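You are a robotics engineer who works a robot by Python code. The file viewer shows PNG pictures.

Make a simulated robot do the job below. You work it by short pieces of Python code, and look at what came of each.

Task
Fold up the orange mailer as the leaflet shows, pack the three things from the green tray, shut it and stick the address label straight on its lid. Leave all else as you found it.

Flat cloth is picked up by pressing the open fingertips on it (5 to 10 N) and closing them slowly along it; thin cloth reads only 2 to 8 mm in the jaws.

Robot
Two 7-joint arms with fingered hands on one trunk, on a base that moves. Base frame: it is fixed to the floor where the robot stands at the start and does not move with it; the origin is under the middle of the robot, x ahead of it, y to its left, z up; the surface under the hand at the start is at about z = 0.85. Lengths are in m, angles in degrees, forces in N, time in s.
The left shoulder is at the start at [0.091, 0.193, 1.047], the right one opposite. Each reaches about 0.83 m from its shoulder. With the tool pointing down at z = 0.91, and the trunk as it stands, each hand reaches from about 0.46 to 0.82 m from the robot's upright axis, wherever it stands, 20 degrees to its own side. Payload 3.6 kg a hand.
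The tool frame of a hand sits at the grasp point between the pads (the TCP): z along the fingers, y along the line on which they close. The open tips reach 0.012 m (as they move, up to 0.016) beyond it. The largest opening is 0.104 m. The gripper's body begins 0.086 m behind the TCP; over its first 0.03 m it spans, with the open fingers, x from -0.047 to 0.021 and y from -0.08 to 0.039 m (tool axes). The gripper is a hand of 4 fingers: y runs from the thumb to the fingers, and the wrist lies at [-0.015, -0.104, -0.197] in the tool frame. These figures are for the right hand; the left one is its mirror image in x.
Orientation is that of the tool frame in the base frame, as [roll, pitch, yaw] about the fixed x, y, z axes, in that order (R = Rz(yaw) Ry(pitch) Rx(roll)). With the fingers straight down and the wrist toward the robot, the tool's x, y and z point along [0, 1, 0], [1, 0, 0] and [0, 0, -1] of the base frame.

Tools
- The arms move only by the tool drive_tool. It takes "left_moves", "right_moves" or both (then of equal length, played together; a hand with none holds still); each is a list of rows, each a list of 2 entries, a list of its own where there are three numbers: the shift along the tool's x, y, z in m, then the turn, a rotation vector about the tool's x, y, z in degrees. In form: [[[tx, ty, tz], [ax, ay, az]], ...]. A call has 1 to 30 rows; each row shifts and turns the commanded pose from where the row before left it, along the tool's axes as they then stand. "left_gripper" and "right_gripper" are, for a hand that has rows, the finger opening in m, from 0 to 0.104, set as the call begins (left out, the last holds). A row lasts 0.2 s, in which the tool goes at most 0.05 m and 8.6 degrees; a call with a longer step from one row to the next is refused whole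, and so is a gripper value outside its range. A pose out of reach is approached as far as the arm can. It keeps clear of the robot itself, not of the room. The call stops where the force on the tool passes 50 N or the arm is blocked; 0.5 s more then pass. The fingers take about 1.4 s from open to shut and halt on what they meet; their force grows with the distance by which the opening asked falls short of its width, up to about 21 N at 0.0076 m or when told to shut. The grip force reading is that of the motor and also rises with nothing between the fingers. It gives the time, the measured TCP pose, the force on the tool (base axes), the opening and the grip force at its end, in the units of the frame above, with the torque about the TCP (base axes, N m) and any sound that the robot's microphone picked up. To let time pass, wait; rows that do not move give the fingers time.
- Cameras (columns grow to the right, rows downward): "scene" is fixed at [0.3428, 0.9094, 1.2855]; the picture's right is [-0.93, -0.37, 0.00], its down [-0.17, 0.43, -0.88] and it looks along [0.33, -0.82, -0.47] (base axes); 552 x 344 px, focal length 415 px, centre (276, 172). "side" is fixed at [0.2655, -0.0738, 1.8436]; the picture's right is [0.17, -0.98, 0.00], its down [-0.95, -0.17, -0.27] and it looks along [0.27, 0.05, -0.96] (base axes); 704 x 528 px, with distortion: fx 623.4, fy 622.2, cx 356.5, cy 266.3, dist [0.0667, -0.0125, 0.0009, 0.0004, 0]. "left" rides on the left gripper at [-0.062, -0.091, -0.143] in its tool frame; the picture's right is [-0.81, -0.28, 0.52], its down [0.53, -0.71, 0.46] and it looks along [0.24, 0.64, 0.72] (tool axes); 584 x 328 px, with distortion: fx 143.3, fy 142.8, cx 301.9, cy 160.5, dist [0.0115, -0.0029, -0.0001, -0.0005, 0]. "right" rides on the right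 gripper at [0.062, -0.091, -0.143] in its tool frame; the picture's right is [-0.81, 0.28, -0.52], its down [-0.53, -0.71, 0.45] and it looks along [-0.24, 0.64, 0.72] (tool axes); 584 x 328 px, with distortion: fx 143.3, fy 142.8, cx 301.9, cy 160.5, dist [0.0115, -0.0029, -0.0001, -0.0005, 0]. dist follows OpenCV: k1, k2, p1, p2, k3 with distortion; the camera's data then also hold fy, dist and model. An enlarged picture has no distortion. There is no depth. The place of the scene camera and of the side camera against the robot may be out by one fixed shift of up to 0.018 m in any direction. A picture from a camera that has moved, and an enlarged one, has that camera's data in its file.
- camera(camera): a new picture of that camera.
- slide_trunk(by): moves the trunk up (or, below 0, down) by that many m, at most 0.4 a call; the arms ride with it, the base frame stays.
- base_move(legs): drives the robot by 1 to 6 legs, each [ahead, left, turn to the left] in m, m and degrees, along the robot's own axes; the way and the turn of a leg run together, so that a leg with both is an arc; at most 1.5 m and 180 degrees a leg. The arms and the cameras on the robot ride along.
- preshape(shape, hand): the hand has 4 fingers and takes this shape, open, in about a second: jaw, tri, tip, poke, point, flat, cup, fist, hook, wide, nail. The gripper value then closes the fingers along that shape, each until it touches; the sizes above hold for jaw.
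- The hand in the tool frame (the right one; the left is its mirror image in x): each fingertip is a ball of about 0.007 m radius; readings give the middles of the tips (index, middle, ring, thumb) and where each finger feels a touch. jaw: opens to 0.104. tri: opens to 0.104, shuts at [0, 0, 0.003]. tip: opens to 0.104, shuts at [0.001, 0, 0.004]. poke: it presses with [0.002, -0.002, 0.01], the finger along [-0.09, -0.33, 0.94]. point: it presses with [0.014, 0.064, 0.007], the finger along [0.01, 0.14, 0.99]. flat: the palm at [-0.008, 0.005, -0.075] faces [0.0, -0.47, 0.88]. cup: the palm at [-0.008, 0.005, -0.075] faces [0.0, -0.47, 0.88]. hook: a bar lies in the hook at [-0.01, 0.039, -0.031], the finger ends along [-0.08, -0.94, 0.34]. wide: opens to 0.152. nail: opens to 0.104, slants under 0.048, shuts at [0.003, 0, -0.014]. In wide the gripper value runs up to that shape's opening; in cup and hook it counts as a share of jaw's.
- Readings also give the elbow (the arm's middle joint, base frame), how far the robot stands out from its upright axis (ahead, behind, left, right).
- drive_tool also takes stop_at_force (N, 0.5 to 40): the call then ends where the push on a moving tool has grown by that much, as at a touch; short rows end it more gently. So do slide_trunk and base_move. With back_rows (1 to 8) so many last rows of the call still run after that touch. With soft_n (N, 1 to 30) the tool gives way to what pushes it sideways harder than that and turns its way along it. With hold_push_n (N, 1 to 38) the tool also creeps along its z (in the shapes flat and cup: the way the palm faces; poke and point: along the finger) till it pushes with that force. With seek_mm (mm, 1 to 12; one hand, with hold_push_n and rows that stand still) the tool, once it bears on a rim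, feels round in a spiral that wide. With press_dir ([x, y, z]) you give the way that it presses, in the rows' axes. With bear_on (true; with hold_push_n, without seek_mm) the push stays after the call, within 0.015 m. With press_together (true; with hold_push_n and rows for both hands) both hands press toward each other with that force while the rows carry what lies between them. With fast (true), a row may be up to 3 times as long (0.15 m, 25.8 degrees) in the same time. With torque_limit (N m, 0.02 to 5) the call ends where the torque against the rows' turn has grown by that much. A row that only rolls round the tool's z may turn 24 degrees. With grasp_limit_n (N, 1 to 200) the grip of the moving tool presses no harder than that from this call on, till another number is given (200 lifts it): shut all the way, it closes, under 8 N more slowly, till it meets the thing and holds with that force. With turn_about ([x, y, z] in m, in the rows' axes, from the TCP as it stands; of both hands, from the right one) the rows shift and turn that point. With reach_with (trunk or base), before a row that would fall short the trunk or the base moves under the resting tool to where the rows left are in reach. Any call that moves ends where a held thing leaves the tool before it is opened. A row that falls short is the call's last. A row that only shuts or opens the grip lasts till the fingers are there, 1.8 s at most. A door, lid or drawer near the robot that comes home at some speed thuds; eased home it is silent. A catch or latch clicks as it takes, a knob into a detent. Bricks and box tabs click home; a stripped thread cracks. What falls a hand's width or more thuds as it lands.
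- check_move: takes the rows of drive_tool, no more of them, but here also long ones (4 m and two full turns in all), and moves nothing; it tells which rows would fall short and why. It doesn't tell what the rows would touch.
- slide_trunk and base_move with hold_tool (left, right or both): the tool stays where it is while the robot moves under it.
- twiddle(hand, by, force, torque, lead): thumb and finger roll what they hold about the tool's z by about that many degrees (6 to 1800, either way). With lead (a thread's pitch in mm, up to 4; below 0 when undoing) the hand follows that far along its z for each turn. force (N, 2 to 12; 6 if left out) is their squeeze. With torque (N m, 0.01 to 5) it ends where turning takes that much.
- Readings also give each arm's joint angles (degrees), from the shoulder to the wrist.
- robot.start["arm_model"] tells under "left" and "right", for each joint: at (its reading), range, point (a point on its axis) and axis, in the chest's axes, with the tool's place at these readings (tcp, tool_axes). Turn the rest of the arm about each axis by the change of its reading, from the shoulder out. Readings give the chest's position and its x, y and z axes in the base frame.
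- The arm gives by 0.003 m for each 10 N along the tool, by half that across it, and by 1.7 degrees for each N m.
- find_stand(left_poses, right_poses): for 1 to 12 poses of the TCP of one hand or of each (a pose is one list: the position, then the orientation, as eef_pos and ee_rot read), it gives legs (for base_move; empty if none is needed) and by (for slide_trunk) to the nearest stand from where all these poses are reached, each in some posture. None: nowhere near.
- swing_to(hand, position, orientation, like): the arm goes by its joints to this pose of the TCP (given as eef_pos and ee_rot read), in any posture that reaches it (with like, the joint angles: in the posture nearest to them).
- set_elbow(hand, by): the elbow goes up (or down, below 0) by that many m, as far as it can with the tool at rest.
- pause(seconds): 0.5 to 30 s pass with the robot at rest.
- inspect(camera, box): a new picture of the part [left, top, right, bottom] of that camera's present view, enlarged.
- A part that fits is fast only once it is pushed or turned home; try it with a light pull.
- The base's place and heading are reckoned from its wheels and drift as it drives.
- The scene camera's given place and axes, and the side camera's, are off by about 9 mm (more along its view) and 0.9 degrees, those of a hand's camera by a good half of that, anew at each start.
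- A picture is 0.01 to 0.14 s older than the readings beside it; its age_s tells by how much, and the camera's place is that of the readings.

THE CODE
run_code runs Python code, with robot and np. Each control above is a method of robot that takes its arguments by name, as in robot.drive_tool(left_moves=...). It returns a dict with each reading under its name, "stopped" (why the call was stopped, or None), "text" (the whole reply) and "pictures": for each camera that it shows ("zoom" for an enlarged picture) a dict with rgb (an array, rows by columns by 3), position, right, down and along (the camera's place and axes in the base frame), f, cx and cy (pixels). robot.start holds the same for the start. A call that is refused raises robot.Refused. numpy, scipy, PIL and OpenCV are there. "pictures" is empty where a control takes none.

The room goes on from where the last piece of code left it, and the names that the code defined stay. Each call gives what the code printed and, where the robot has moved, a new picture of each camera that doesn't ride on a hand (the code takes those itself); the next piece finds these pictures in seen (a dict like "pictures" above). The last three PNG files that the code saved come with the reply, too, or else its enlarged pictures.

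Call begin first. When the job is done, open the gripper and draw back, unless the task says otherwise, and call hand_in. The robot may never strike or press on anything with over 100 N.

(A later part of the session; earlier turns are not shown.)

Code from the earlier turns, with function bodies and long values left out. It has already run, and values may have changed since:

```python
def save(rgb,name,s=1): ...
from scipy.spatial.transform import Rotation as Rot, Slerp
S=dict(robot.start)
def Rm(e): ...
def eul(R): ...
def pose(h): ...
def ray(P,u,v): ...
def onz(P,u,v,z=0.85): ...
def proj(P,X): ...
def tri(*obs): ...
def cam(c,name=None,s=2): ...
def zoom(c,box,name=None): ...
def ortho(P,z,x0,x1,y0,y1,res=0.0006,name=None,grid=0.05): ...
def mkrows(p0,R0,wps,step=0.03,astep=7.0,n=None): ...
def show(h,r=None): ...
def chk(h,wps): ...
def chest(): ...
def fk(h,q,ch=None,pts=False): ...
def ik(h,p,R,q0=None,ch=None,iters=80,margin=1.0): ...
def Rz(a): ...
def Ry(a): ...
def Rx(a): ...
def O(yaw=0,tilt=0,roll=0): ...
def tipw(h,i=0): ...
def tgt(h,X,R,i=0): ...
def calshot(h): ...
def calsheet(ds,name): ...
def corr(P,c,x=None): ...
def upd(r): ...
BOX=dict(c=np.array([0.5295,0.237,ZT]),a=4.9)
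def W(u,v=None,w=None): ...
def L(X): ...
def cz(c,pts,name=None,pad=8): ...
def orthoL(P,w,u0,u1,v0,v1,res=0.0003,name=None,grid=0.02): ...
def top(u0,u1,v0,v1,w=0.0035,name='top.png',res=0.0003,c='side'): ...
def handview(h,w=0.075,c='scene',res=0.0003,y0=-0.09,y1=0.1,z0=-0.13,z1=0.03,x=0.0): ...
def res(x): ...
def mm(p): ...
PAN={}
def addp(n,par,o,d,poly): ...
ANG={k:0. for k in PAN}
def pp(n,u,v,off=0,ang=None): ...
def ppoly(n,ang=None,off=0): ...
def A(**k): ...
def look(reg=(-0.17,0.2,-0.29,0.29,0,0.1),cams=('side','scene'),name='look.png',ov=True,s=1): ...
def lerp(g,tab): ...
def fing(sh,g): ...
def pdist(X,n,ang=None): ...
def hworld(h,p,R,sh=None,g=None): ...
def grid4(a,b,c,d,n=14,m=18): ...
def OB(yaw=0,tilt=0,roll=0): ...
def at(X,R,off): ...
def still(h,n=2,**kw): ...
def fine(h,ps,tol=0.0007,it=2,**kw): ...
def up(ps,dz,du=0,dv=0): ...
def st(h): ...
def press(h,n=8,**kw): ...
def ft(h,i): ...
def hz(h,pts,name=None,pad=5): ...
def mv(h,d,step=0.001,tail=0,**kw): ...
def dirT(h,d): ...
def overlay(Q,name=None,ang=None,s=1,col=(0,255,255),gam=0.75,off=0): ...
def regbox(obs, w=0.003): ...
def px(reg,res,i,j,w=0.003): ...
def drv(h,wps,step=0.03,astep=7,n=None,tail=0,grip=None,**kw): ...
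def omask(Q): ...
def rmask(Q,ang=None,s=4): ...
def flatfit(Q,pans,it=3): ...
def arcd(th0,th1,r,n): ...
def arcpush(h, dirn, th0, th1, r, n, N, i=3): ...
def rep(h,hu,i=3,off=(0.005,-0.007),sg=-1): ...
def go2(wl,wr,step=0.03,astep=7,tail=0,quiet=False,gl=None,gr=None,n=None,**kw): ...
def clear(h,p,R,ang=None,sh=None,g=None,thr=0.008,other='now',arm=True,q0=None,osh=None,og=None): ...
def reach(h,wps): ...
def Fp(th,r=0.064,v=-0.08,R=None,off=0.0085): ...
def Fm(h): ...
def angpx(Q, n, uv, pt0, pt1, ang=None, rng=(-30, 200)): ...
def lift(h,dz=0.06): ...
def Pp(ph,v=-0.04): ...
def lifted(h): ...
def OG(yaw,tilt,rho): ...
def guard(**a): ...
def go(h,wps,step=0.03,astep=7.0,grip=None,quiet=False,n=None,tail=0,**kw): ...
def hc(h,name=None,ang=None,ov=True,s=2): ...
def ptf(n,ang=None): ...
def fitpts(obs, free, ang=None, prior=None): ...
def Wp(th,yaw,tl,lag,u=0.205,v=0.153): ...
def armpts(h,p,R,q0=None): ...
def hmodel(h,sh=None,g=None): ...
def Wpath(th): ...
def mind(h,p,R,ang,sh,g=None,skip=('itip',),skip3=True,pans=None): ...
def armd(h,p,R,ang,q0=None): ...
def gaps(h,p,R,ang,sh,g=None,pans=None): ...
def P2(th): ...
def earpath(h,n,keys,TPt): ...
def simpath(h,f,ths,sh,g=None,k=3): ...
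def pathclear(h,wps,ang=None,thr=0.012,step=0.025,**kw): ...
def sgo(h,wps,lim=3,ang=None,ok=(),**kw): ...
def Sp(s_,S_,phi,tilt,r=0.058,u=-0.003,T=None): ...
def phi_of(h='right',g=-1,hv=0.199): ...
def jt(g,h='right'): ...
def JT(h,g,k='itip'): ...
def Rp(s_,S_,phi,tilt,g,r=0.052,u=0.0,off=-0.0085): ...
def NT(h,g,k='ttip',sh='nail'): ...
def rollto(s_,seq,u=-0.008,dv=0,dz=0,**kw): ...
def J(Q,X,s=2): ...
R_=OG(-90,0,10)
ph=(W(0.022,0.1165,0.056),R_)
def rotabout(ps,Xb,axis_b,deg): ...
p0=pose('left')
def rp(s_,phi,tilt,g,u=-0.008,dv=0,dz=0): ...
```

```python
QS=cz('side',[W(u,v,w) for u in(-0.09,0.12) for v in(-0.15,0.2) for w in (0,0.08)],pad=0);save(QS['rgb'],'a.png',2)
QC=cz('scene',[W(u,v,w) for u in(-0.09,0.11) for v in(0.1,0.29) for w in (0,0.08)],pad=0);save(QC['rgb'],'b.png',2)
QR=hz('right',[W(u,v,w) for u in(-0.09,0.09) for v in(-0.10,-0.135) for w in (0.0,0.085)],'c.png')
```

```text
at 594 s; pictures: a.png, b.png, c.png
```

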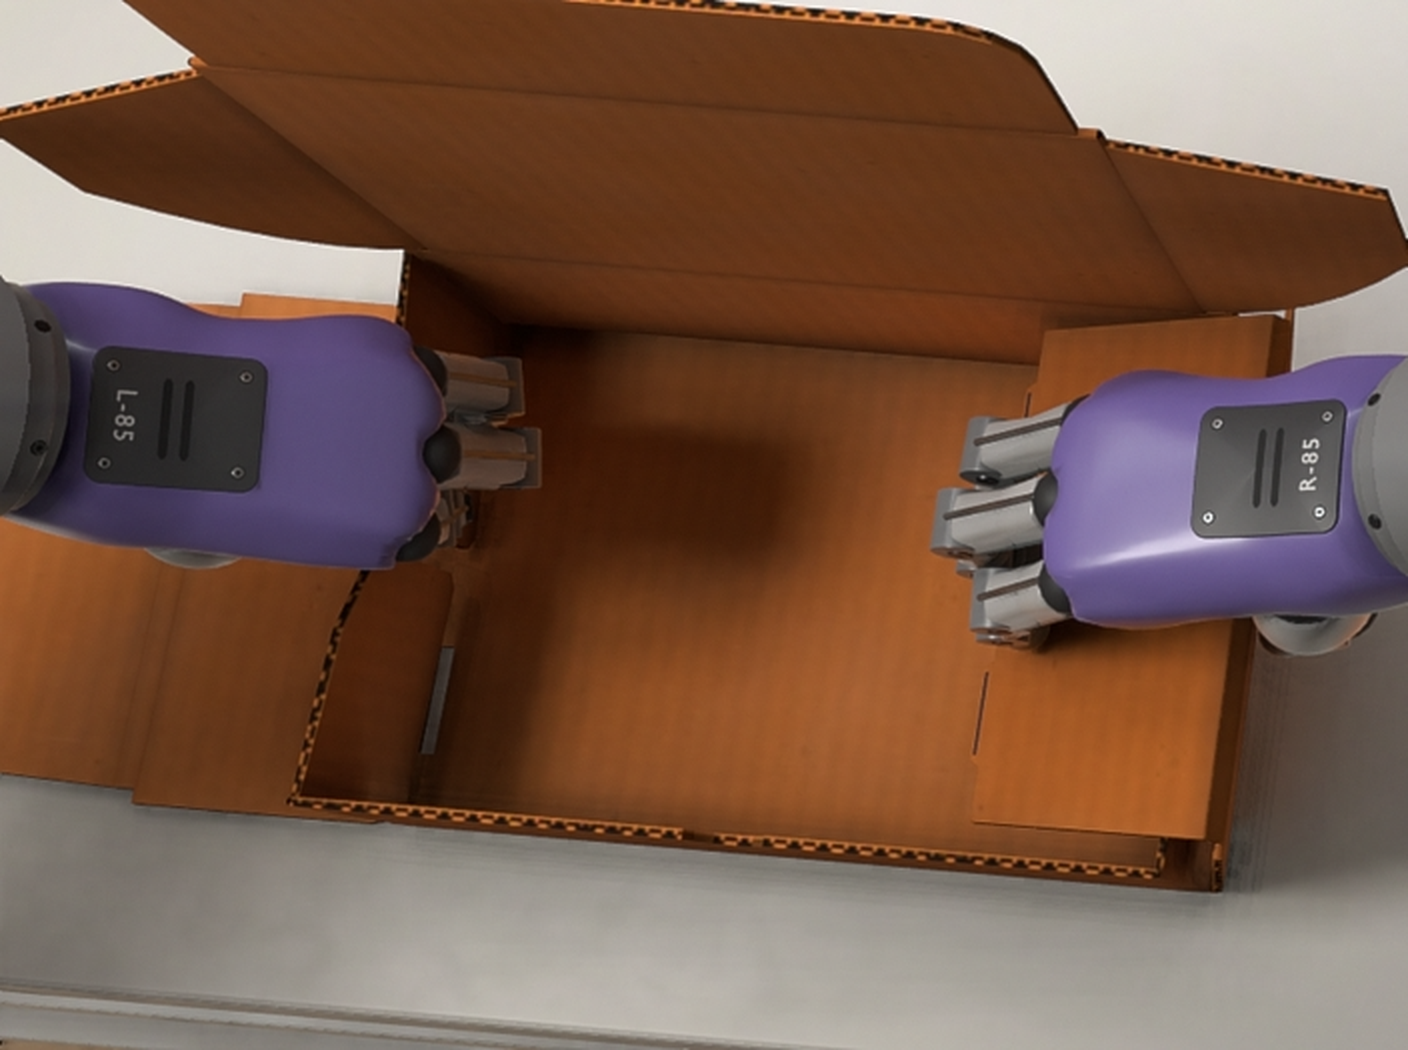

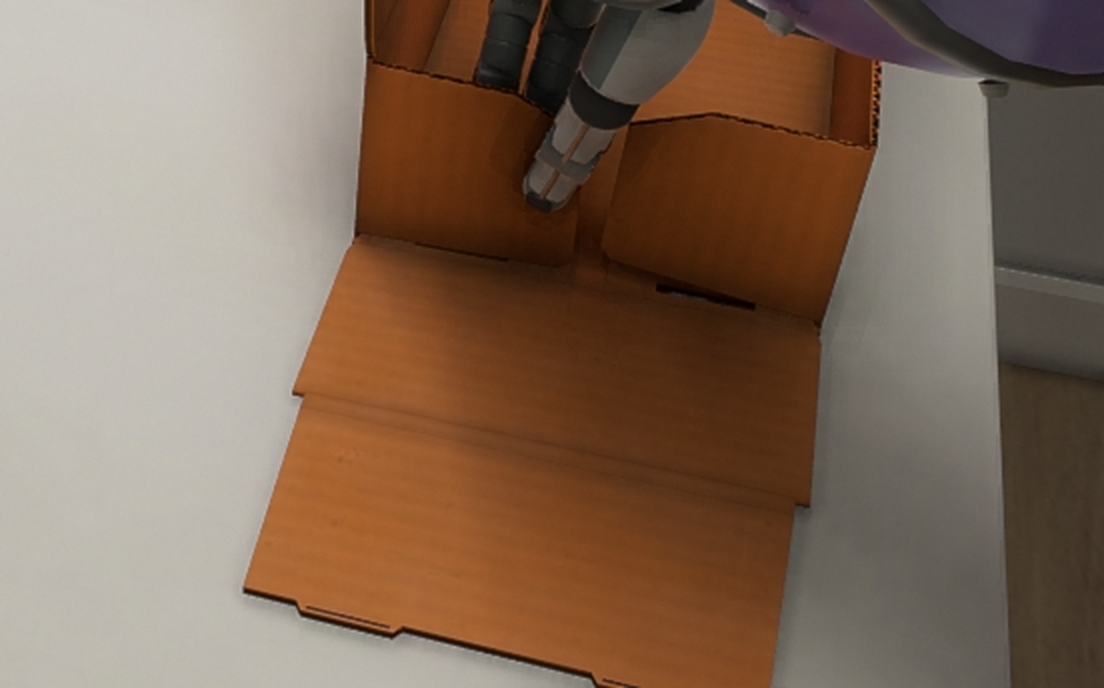

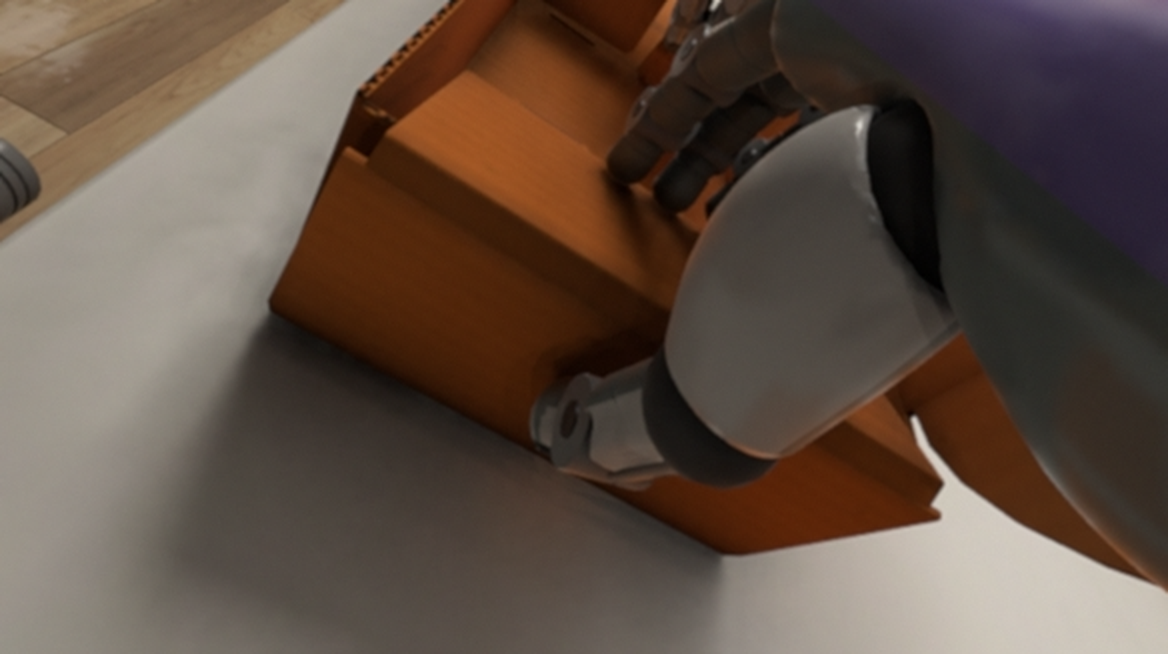

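```python
def rebase(a):
    global ANG
    R,t=ptf('base',a);BOX['c']=W(np.array([t[0],t[1],0.]));BOX['a']+=a.get('yaw',0)
    for k,v in a.items():
        if k in PAN: ANG[k]=round(float(v),1)
    for k in('du','dv','yaw'):ANG.pop(k,None)
    print(BOX,ANG)
h2=lambda x,y:(x/2-0.25,y/2-0.25)
obs=[(QS,'SL',(-77.9,195.7),h2(133,803)),(QS,'SL',(77.9,195.7),h2(242,293)),(QS,'F',(-151.1,117.5),h2(292,803)),(QS,'F',(-151.1,-117.5),h2(1160,875)),
(QS,'SR',(-77.9,-195.7),h2(1217,847)),(QS,'SR',(-77.9,-120.6),h2(1218,888)),(QS,'lid',(299.9,109.8),h2(192,60)),(QS,'lid',(299.9,-109.8),h2(1101,131)),
(QS,'IR',(-70.5,-274.9),h2(974,821)),(QS,'IR',(70.5,-274.9),h2(1043,330)),(QS,'B',(150.7,117.5),h2(406,250)),
(QC,'SL',(77.9,195.7),h2(294,394)),(QC,'SL',(-77.9,195.7),h2(810,505)),(QC,'IL',(70.5,274.9),h2(244,591)),(QC,'F',(-151.1,117.5),h2(874,147)),
(QR,'SR',(-77.9,-195.7),h2(348,150)),(QR,'SR',(77.9,-195.7),h2(938,513)),(QR,'SR',(-77.9,-120.6),h2(272,302)),(QR,'SR',(77.9,-120.6),h2(724,552))]
a=fitpts(obs,['du','dv','yaw','B','F','lid','SR','IR'],A(B=91,SR=84,TR=50,IR=70))
rebase(a);st('left');st('right')
look(reg=(-0.12,0.15,-0.2,0.2,0,0.1))
```

```text
{'du': 0.0055, 'dv': 0.0103, 'yaw': -2.272, 'B': 92.0301, 'F': 84.4845, 'lid': -1.4607, 'SR': 80.4481, 'IR': 68.8315} [ 1.3  0.3  2.3  0.6 -0.7 -0.3 -1.  -0.1  0.3  3.4  0.2  2.  -0.4 -0.2 -1.  -0.  -1.  -0.1  0.8  0.3 -0.4 -0.1 -0.1 -0.8 -0.3 -0.2  0.4 -0.6  0.2 -0.1  0.9
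  0.7  0.5 -0.3  0.4  0.4  2.7 -0.8]
{'c': array([0.437 , 0.2545, 0.85  ]), 'a': 5.051674900858184} {'base': 0.0, 'F': 84.5, 'B': 92.0, 'lid': -1.5, 'tuck': 0.0, 'eFL': 93.0, 'eBL': 91.0, 'SL': 0.0, 'TL': 0.0, 'IL': 0.0, 'wL': 6.0, 'eFR': 92.5, 'eBR': 90.0, 'SR': 80.4, 'TR': 50.0, 'IR': 68.8, 'wR': 0.0, 'pitch': 0.0}
left t594 tcp [  9.9 111.6  44.6] idx [9.0, 106.9, 40.6] mid [20.6, 105.9, 43.9] th [13.4, 118.4, 41.7] F [-0.9 -1.2  2.3] w 0.0 touch [[-0.0017, 0.001, 0.0044], [0.0105, 0.0003, 0.003], [0.0272, -0.0006, -0.0001], [0.0032, -0.002, 0.0034]] elb [0.216, 0.6492, 1.2137]  
right t594 tcp [  -9.1 -105.1   61.4] idx [-16.3, -70.5, 68.3] mid [0.0, -69.4, 67.2] th [-6.6, -138.5, 48.2] F [ 0.4 -0.2  0.1] w 0.0569 touch None elb [0.3105, -0.2177, 1.1754]
at 594 s; pictures: look.png
```

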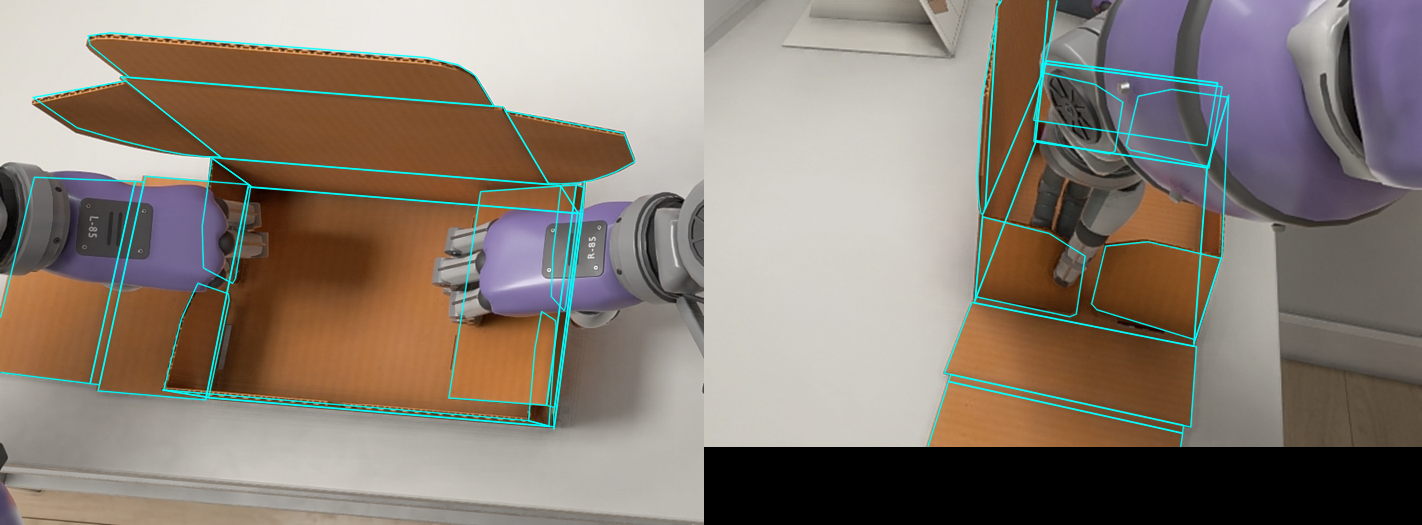

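```python
upd(robot.pause(seconds=8));st('left')
still('left',4,left_gripper=0.03);st('left')
lift('left',0.06)
look(reg=(-0.12,0.15,-0.2,0.2,0,0.1))
```

```text
left t602 tcp [  8.6 111.8  43.4] idx [7.7, 107.0, 39.4] mid [19.2, 106.1, 42.1] th [12.1, 118.5, 40.5] F [ 0.8 -0.1  2.7] w 0.0 touch [[-0.0006, 0.0014, 0.0047], [0.0091, 0.0009, 0.0029], [0.0265, -0.0001, 0.0001], [0.004, -0.0021, 0.003]] elb [0.216, 0.6492, 1.2137]  
left t604 tcp [  8.3 112.8  42.7] idx [4.1, 90.7, 37.5] mid [20.6, 90.7, 40.9] th [8.0, 136.2, 40.3] F [0.1 0.4 0. ] w 0.0302 touch None elb [0.216, 0.6492, 1.2137]  
left t605 tcp [  7.9 111.6 105.4] idx [3.7, 89.5, 100.2] mid [20.2, 89.6, 103.6] th [7.6, 135.0, 103.0] F [-0.2  0.5  0.7] w 0.0302 touch None elb [0.198, 0.6544, 1.2364]
at 605 s; pictures: scene, side, look.png
```

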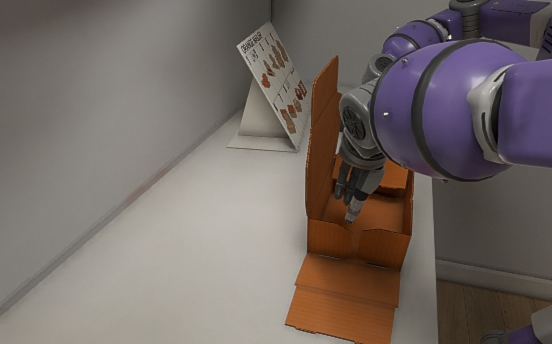

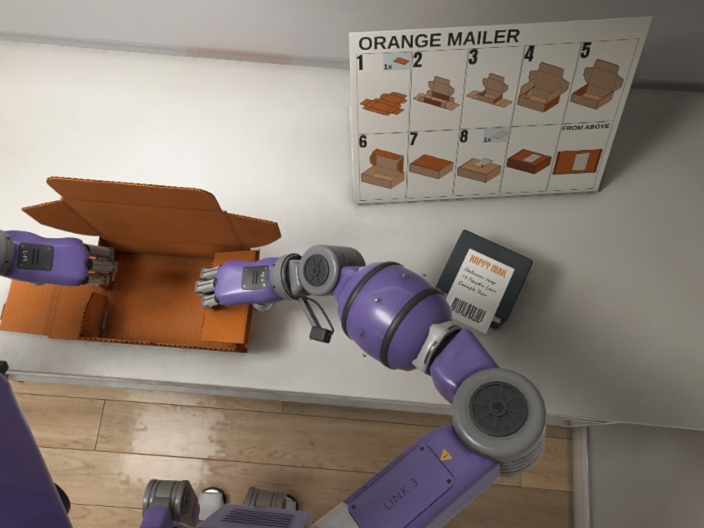

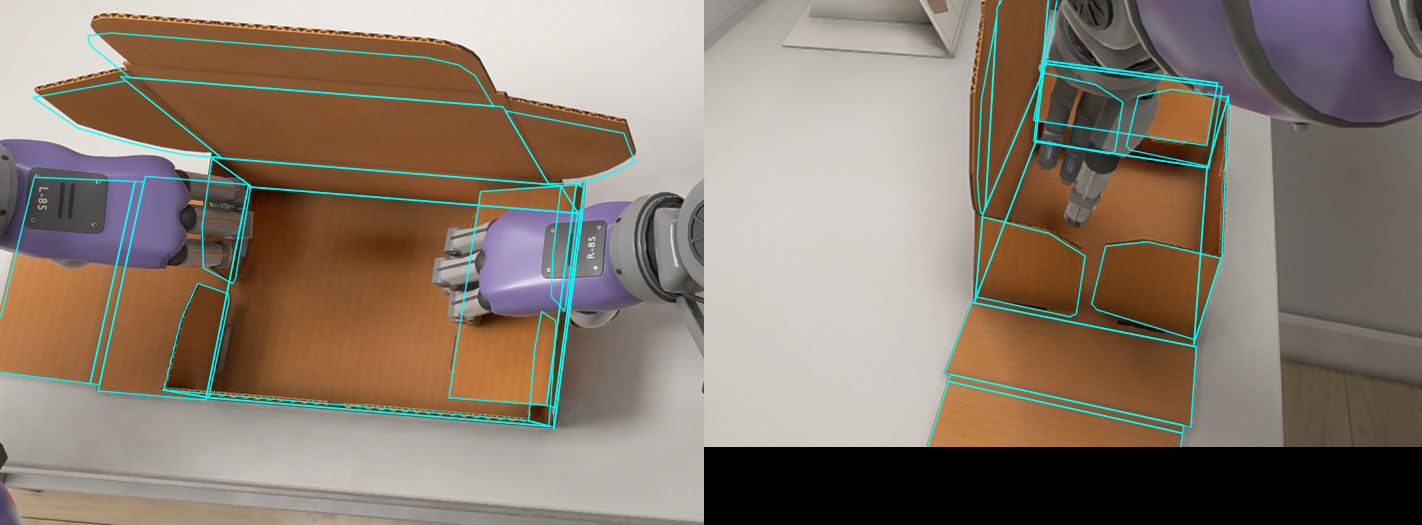

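```python
ANG.update(B=89.3,lid=-1.5)
R_=OG(-90,0,0);ph=(W(-0.036,0.1155,0.054),R_)
sgo('left',[up(ph,0.045)],grip=0.03)
fine('left',up(ph,0.04))
go('left',[ph],step=0.01);fine('left',ph)
still('left',3,left_gripper=0.0,grasp_limit_n=15);st('left')
p0=pose('left')
for d in (3,6,8.5):
    go('left',[(rotabout(p0,[-0.0762,0,0.0015],[0,1,0],d))],n=2,tail=1)
    if np.linalg.norm(S['left_wrist_force'])>10:break
look(reg=(-0.12,0.15,-0.2,0.2,0,0.1))
```

```text
path left {}
left t606 tcp [-32.4 114.8  96.5] idx [-38.3, 92.8, 92.6] mid [-21.4, 92.3, 92.8] th [-32.4, 138.2, 93.7] F [-0.1  0.1 -0.2] w 0.0302 touch None elb [0.194, 0.6598, 1.2264]  
left t608 tcp [-35.1 115.7  54. ] idx [-41.2, 93.8, 50.0] mid [-24.3, 93.1, 50.2] th [-34.9, 139.1, 51.3] F [-0.5  0.1  0.7] w 0.0302 touch None elb [0.2053, 0.6572, 1.2153]  
left t612 tcp [-35.  115.8  53.5] idx [-40.1, 112.0, 49.2] mid [-24.6, 112.5, 50.7] th [-34.5, 125.0, 49.7] F [-0.3  0.5 -0.7] w 0.0002 touch [[-0.0064, -0.0002, 0.0036], [0.0108, -0.002, 0.0027], [0.0274, -0.0034, 0.0009], [0.0008, -0.0043, 0.0028]] elb [0.2046, 0.6567, 1.2133]  
left t613 tcp [-32.9 115.4  51.8] idx [-38.3, 111.6, 47.8] mid [-22.7, 112.1, 48.5] th [-32.6, 124.6, 47.9] F [0.  1.4 0.2] w 0.0002 touch [[-0.0061, -0.001, 0.0037], [0.0108, -0.002, 0.0035], [0.0267, -0.0039, 0.0012], [-0.0007, -0.0031, 0.0026]] elb [0.214, 0.6541, 1.211]  
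left t614 tcp [-29.7 116.1  48.6] idx [-35.3, 112.4, 44.9] mid [-19.7, 112.8, 44.8] th [-29.6, 125.3, 44.7] F [0.1 0.1 0.5] w 0.0002 touch [[-0.0059, -0.0002, 0.0035], [0.0108, -0.0024, 0.0035], [0.0267, -0.004, 0.0014], [-0.0002, -0.0037, 0.0023]] elb [0.2218, 0.6483, 1.2082]  
left t615 tcp [-28.1 116.4  47.6] idx [-33.4, 113.2, 44.2] mid [-18.3, 113.1, 43.3] th [-28.2, 125.6, 43.8] F [-1.3  1.   2.7] w 0.0002 touch [[-0.0061, -0.0011, 0.0044], [0.0108, -0.0034, 0.0038], [0.0264, -0.0038, 0.0001], [0.0001, -0.0057, 0.0028]] elb [0.2311, 0.642, 1.2097]
at 615 s; pictures: scene, side, look.png
```

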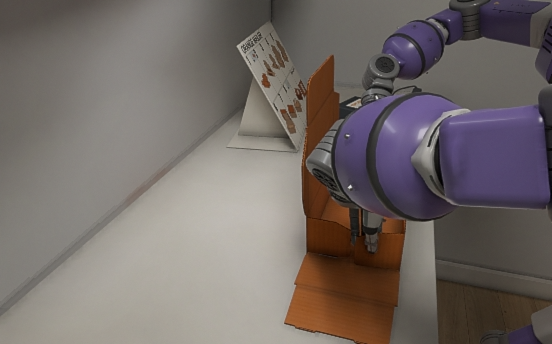

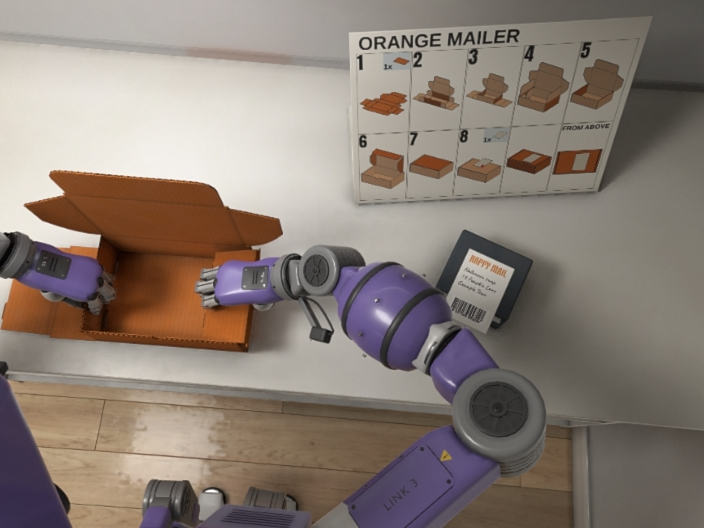

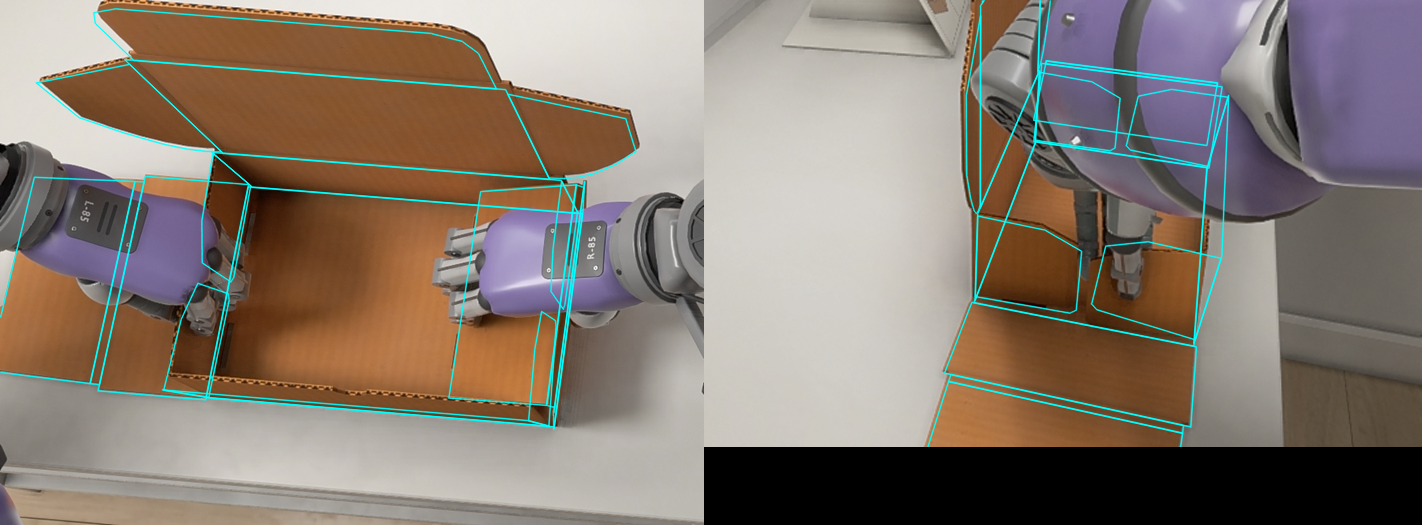

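```python
upd(robot.pause(seconds=4))
go('left',[(rotabout(p0,[-0.0762,0,0.0015],[0,1,0],5.5))],n=2,tail=1)
still('left',4,left_gripper=0.025)
lift('left',0.055)
ANG.update(F=89,B=88.5)
Rh=OG(-87,0,3)
sgo('left',[(W(-0.015,0.055,0.105),Rh),(W(-0.015,0.055,0.022),Rh)],grip=0.02,lim=3)
r=mv('left',[0,0,-0.009],step=0.002,stop_at_force=3)
press('left',18)
look(reg=(-0.12,0.15,-0.2,0.2,0,0.1))
```

```text
left t619 tcp [-29.7 115.6  48.9] idx [-35.6, 111.8, 44.5] mid [-19.6, 112.2, 44.3] th [-29.6, 124.8, 45.1] F [0.6 0.1 0.5] w 0.0002 touch [[-0.0056, -0.0006, 0.0035], [0.0098, -0.0019, 0.0042], [0.0273, -0.0042, -0.0003], [-0.0005, -0.0036, 0.0029]] elb [0.2218, 0.6471, 1.2096]  
left t623 tcp [-29.9 116.9 103.9] idx [-36.0, 97.1, 100.9] mid [-18.7, 96.8, 99.2] th [-29.9, 138.2, 100.6] F [ 0.   0.2 -0.4] w 0.0252 touch None elb [0.2086, 0.6542, 1.2293]  
path left {'base:itip': 8.0, 'eFL:t1': 11.0, 'table:itip': 11.0}
left t624 tcp [-15.3  54.   20.5] idx [-20.3, 36.5, 15.8] mid [-3.4, 37.4, 17.1] th [-16.1, 71.7, 17.9] F [-0.3 -0.2  1. ] w 0.0215 touch None elb [0.267, 0.614, 1.2172]  
left t626 tcp [-14.9  52.7  15.6] idx [-19.9, 35.1, 10.9] mid [-3.0, 36.0, 12.2] th [-15.7, 70.4, 13.0] F [-0.3  0.7  1.5] w 0.0215 touch [[-0.0105, 0.0172, 0.012], None, None, None] elb [0.2672, 0.6115, 1.2205] stopped in row 5 (left hand): the force on the tool changed by as much as was asked; the c 
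left t627 tcp [-14.2  52.7  16.2] idx [-19.4, 35.9, 12.2] mid [-2.3, 36.1, 12.8] th [-14.8, 69.8, 13.0] F [-2.5  2.3 19.3] w 0.0199 touch [[-0.0104, 0.0177, 0.0118], None, None, [-0.0042, -0.0205, 0.0116]] elb [0.2673, 0.6065, 1.2143]
at 627 s; pictures: scene, side, look.png
```

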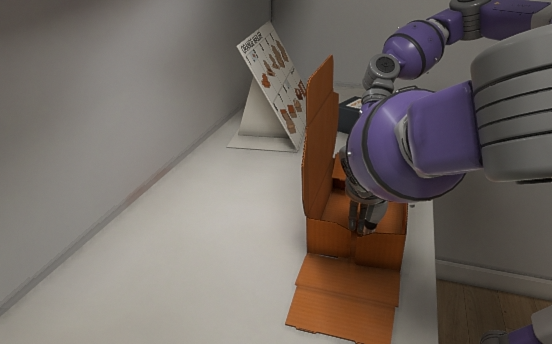

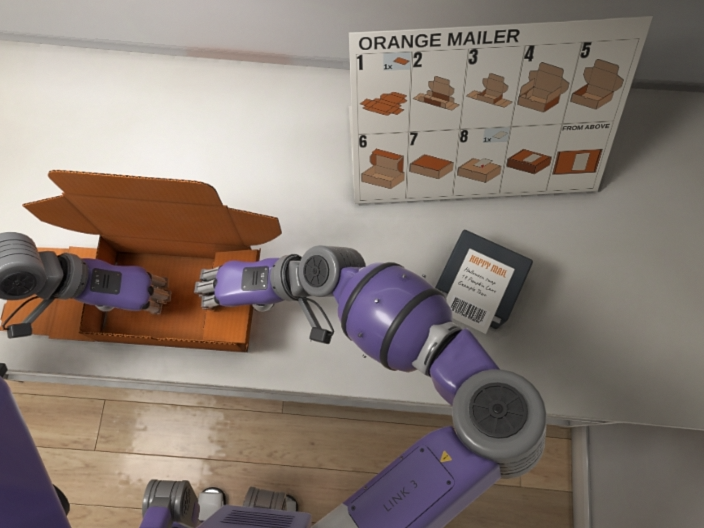

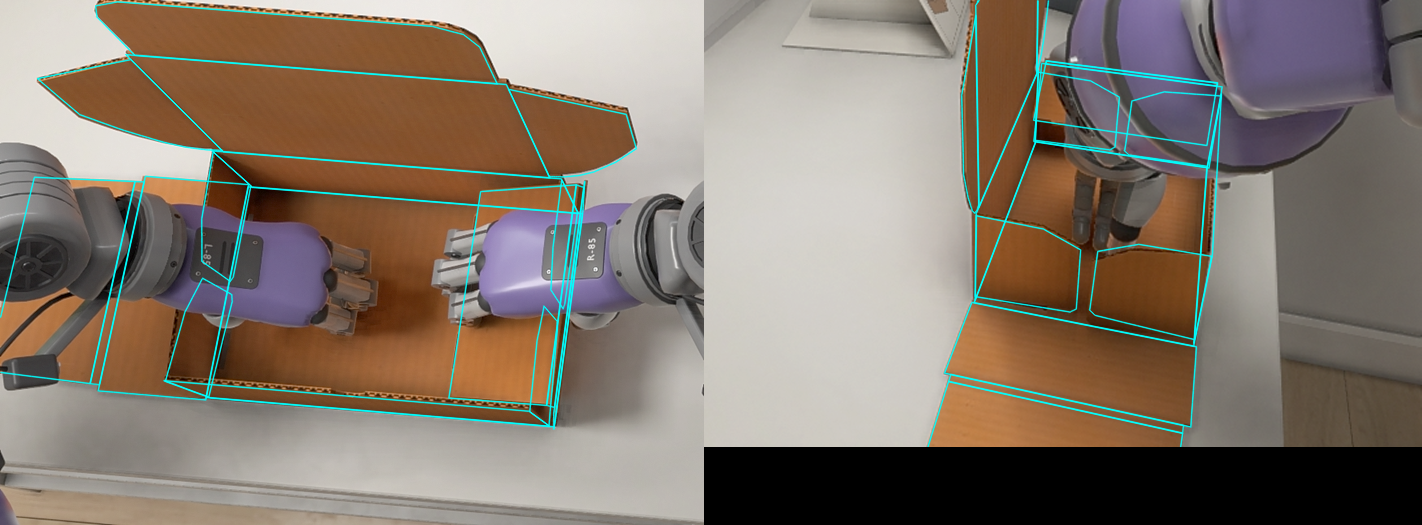

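```python
ANG.update(F=90.5,B=88.2)
rollto('R',((108,18,0.056),(116,16,0.053),(124,13,0.049),(135,10,0.044),(146,6,0.036),(157,3,0.028)),grasp_limit_n=12)
ANG.update(SR=90,TR=78,IR=79)
Z3=hz('left',[W(u,v,w) for u in(-0.08,0.08) for v in(-0.07,-0.125) for w in (0.0,0.085)],'c.png')
Z2=hz('right',[W(u,v,w) for u in(-0.09,-0.04) for v in(-0.10,-0.135) for w in (0.04,0.085)],'b.png')
```

```text
right t628 tcp [  -8.2 -101.2   64.3] idx [-14.3, -66.4, 71.7] mid [2.3, -66.7, 71.0] th [-7.4, -136.5, 50.3] F [-0.5 -0.6 -0.6] w 0.0559 touch [None, None, None, [-0.0006, -0.0307, 0.0039]] elb [0.3098, -0.2225, 1.1744] stopped in row 3 (right hand): the held thing left the tool; the commanded pose is now the 
Traceback (most recent call last):
  File "code120", line 2, in <module>
    rollto('R',((108,18,0.056),(116,16,0.053),(124,13,0.049),(135,10,0.044),(146,6,0.036),(157,3,0.028)),grasp_limit_n=12)
    ~~~~~~^^^^^^^^^^^^^^^^^^^^^^^^^^^^^^^^^^^^^^^^^^^^^^^^^^^^^^^^^^^^^^^^^^^^^^^^^^^^^^^^^^^^^^^^^^^^^^^^^^^^^^^^^^^^^^^^
  File "code106", line 5, in rollto
    r=go(h,[p_],n=2,grip=g,tail=1,**kw);print('   phi',phi,'grip',S[h+'_grip_force'] if h+'_grip_force' in S else None)
  File "code58", line 15, in go
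    if r['stopped'] and 'stop_at_force' not in kw: raise Exception('STOP '+r['stopped'])
                                                   ^^^^^^^^^^^^^^^^^^^^^^^^^^^^^^^^^^^^^
Exception: STOP stopped in row 3 (right hand): the held thing left the tool; the commanded pose is now the measured one
at 628 s; pictures: scene, side
```

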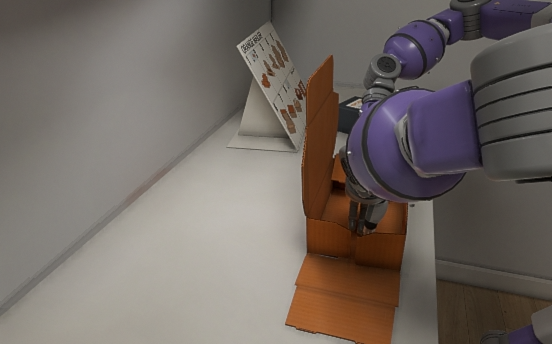

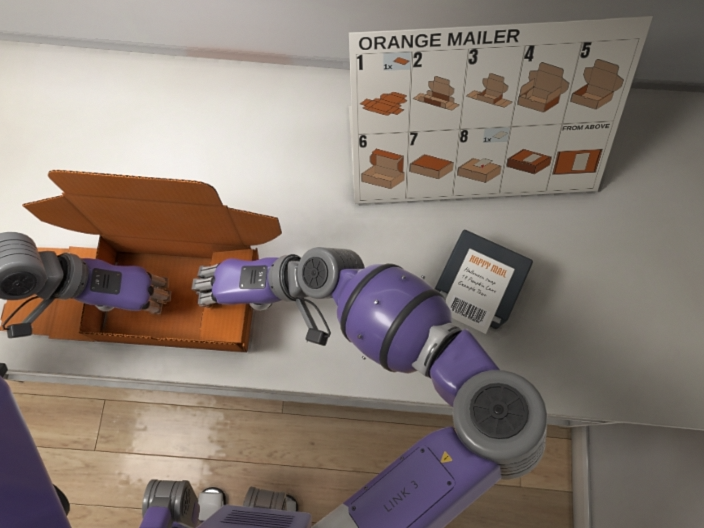

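```python
def goh(h,wps,**kw):
    for k in range(3):
        try: return go(h,wps,**kw)
        except Exception as e:
            if 'held thing' not in str(e): raise
            wps=wps[-1:]
def rollto(s_,seq,u=-0.008,dv=0,dz=0,**kw):
    h='right' if s_=='R' else 'left'
    for phi,tilt,g in seq:
        p_,a=Rp(s_,90,phi,tilt,g,u=u);p_=up(p_,dz,dv=dv)
        r=goh(h,[p_],n=2,grip=g,tail=1,**kw);print('   phi',phi,'grip',S[h+'_grip_force'],r.get('sound'))
        if np.linalg.norm(S[h+'_wrist_force'])>16:break
rollto('R',((108,18,0.056),(116,16,0.053),(124,13,0.049),(135,10,0.044),(146,6,0.036),(157,3,0.028)),grasp_limit_n=12)
ANG.update(SR=90,TR=78,IR=79)
Z3=hz('left',[W(u,v,w) for u in(-0.08,0.08) for v in(-0.07,-0.125) for w in (0.0,0.085)],'c.png')
Z2=hz('right',[W(u,v,w) for u in(-0.09,-0.04) for v in(-0.10,-0.135) for w in (0.04,0.085)],'b.png')
```

```text
right t630 tcp [ -6.8 -96.8  66.4] idx [-12.6, -62.0, 73.8] mid [4.0, -62.4, 73.1] th [-6.9, -130.7, 52.4] F [-0.5 -0.6 -1.7] w 0.0557 touch [None, None, None, [-0.001, -0.0282, 0.0056]] elb [0.3071, -0.2182, 1.1781]  
   phi 108 grip 0.1 None
right t631 tcp [ -8.8 -98.3  57.9] idx [-14.2, -65.0, 63.6] mid [2.2, -64.3, 63.5] th [-8.8, -132.6, 44.7] F [-1. -1.  0.] w 0.0539 touch [None, None, None, [0.0005, -0.0284, 0.0049]] elb [0.3109, -0.2197, 1.1825]  
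   phi 116 grip 0.0 None
right t632 tcp [ -7.1 -99.   56.7] idx [-12.0, -70.7, 59.2] mid [3.4, -69.8, 59.6] th [-7.4, -127.7, 47.3] F [-0.4 -1.7  1.2] w 0.0438 touch [None, None, None, [0.0, -0.025, 0.0033]] elb [0.3184, -0.2076, 1.1893]  
   phi 124 grip 1.4 None
right t634 tcp [ -7.6 -99.7  46.4] idx [-14.0, -72.5, 47.2] mid [3.0, -70.4, 47.6] th [-8.0, -129.0, 38.7] F [-0.1 -0.3  2. ] w 0.0431 touch [None, None, [-0.027, 0.0193, 0.0031], [0.0003, -0.0225, 0.0041]] elb [0.3255, -0.1973, 1.198]  
   phi 135 grip 0.6 None
right t635 tcp [  -9.3 -104.5   42.3] idx [-15.2, -82.4, 40.0] mid [1.4, -81.1, 41.5] th [-9.0, -128.2, 37.8] F [ 0.6 -4.1  3.9] w 0.0334 touch [[0.0058, 0.0151, 0.0056], None, None, [0.0002, -0.0181, 0.0032]] elb [0.3283, -0.1934, 1.2116]  
   phi 146 grip 2.4 None
right t636 tcp [  -8.2 -108.8   36.1] idx [-14.4, -90.9, 34.7] mid [2.8, -90.8, 33.4] th [-7.9, -127.5, 32.9] F [-0.9 -7.4  6.3] w 0.0283 touch [[0.0051, 0.0119, 0.0041], None, None, [0.0005, -0.0132, 0.0028]] elb [0.3368, -0.1795, 1.2199]  
   phi 157 grip 6.2 None
at 637 s; pictures: scene, side, c.png, b.png
```

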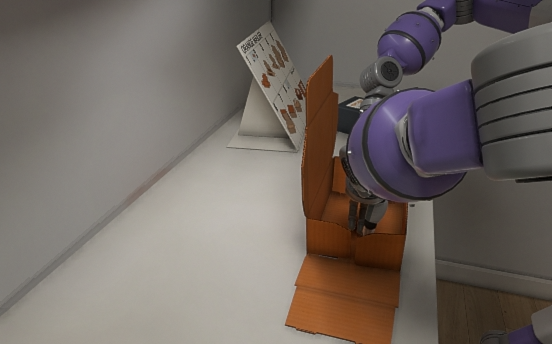

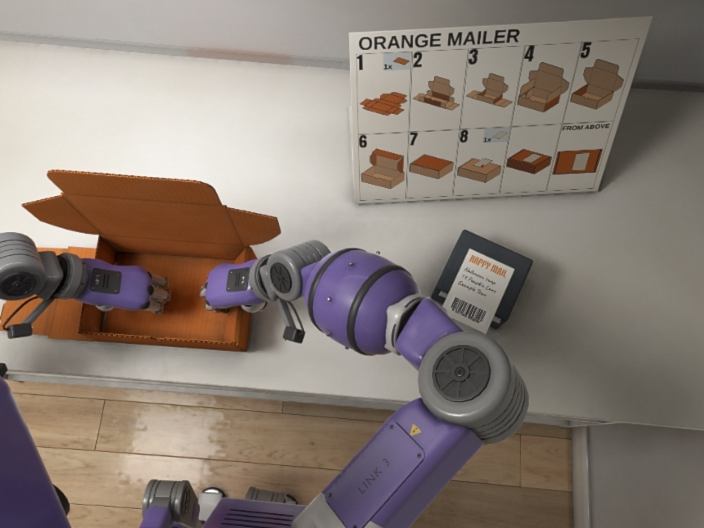

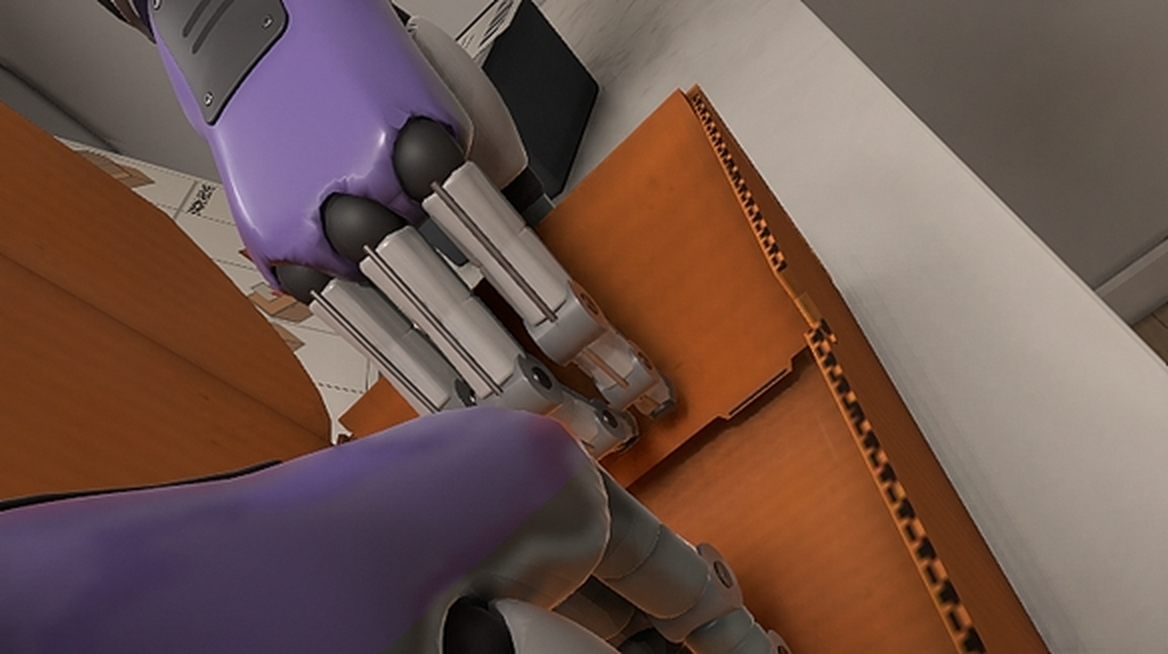

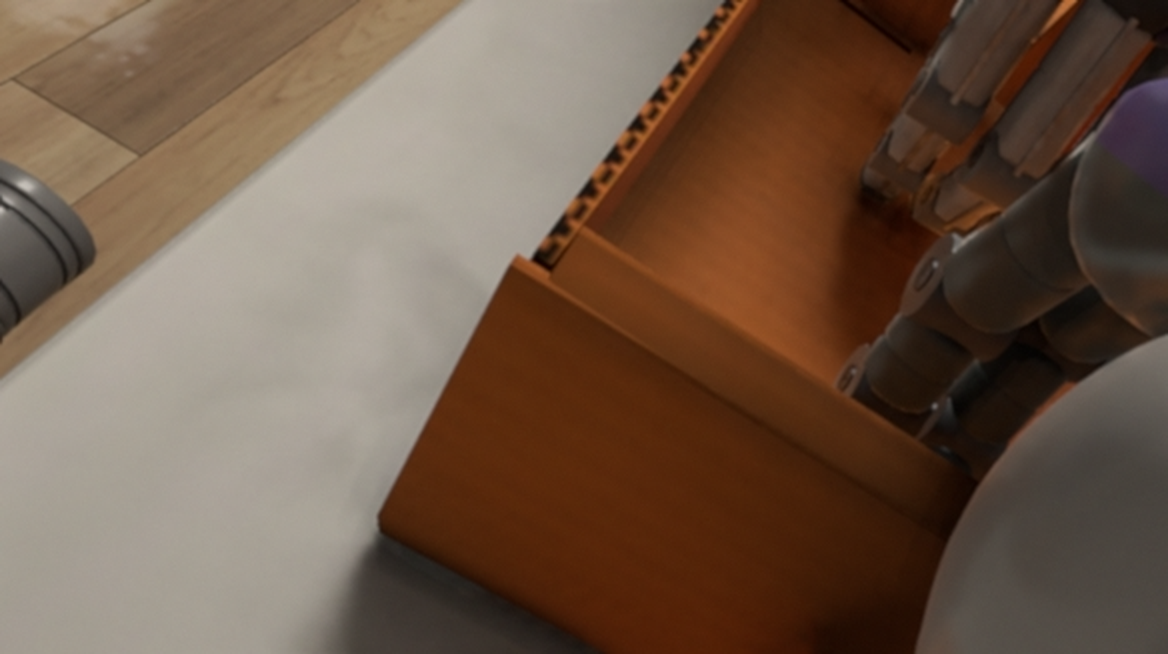

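```python
rollto('R',((165,2,0.021),(171,0,0.015),(177,0,0.009)),dv=-0.0012,grasp_limit_n=15)
print(S['text'][-600:] if 'text' in S else '')
Z3=hz('left',[W(u,v,w) for u in(-0.08,0.08) for v in(-0.07,-0.125) for w in (0.0,0.085)],'c.png')
Z2=hz('right',[W(u,v,w) for u in(-0.09,-0.04) for v in(-0.10,-0.135) for w in (0.04,0.085)],'b.png')
```

```text
right t638 tcp [  -6.1 -111.7   32.8] idx [-12.0, -98.3, 30.4] mid [5.1, -96.8, 29.8] th [-6.2, -127.8, 29.9] F [ 0.2 -7.5  3.7] w 0.0208 touch [[0.0054, 0.0067, 0.0026], None, None, [0.0006, -0.0095, 0.0016]] elb [0.3368, -0.1786, 1.221]  
   phi 165 grip 6.2 None
right t639 tcp [  -8.4 -111.8   29.9] idx [-14.6, -101.6, 28.6] mid [2.9, -99.5, 28.8] th [-7.9, -122.5, 29.0] F [ 1.3 -8.4  1.9] w 0.0174 touch [[0.0052, 0.0045, 0.002], None, None, [-0.001, -0.0059, 0.001]] elb [0.3404, -0.1733, 1.225]  
   phi 171 grip 10.7 None
right t640 tcp [  -7.5 -116.1   30.8] idx [-13.8, -105.7, 28.1] mid [3.3, -105.0, 28.5] th [-6.7, -126.3, 30.7] F [ 0.4 -5.1  2.7] w 0.0127 touch [[0.0053, 0.0056, 0.0031], [-0.0111, 0.0051, 0.0028], None, [-0.0008, -0.0046, 0.0006]] elb [0.3367, -0.1738, 1.2276]  
   phi 177 grip 12.5 None
[-0.3, -0.5, 0.8]
right_moment: [0.01, 0.0, 0.01]
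right_gripper_width: 0.1039
right_grip_force: 0.0
right_shape: jaw
right_fingertips: [[0.0063, 0.0572, 0.0029], [-0.011, 0.0588, 0.0045], [-0.0285, 0.0592, -0.0006], [0.0003, -0.0589, 0.0014]]
right_joint angles: [143.3, 47.2, -53.0, 107.9, -96.2, 115.2, -124.9]
right_elbow: [0.3025, -0.4045, 1.1339]
trunk travel left (down, up): [-0.275, 0.261]
robot x, y, heading: [0.0012, 0.0021, -0.1]
stands out: [0.551, 0.288, 0.482, 0.483]
chest position: [0.075, -0.0009, 1.0572]
chest axes: [[0.8142, 0.0, -0.5806], [0.0, 1.0, 0.0], [0.5806, 0.0, 0.8142]]
at 640 s; pictures: scene, side, c.png, b.png
```

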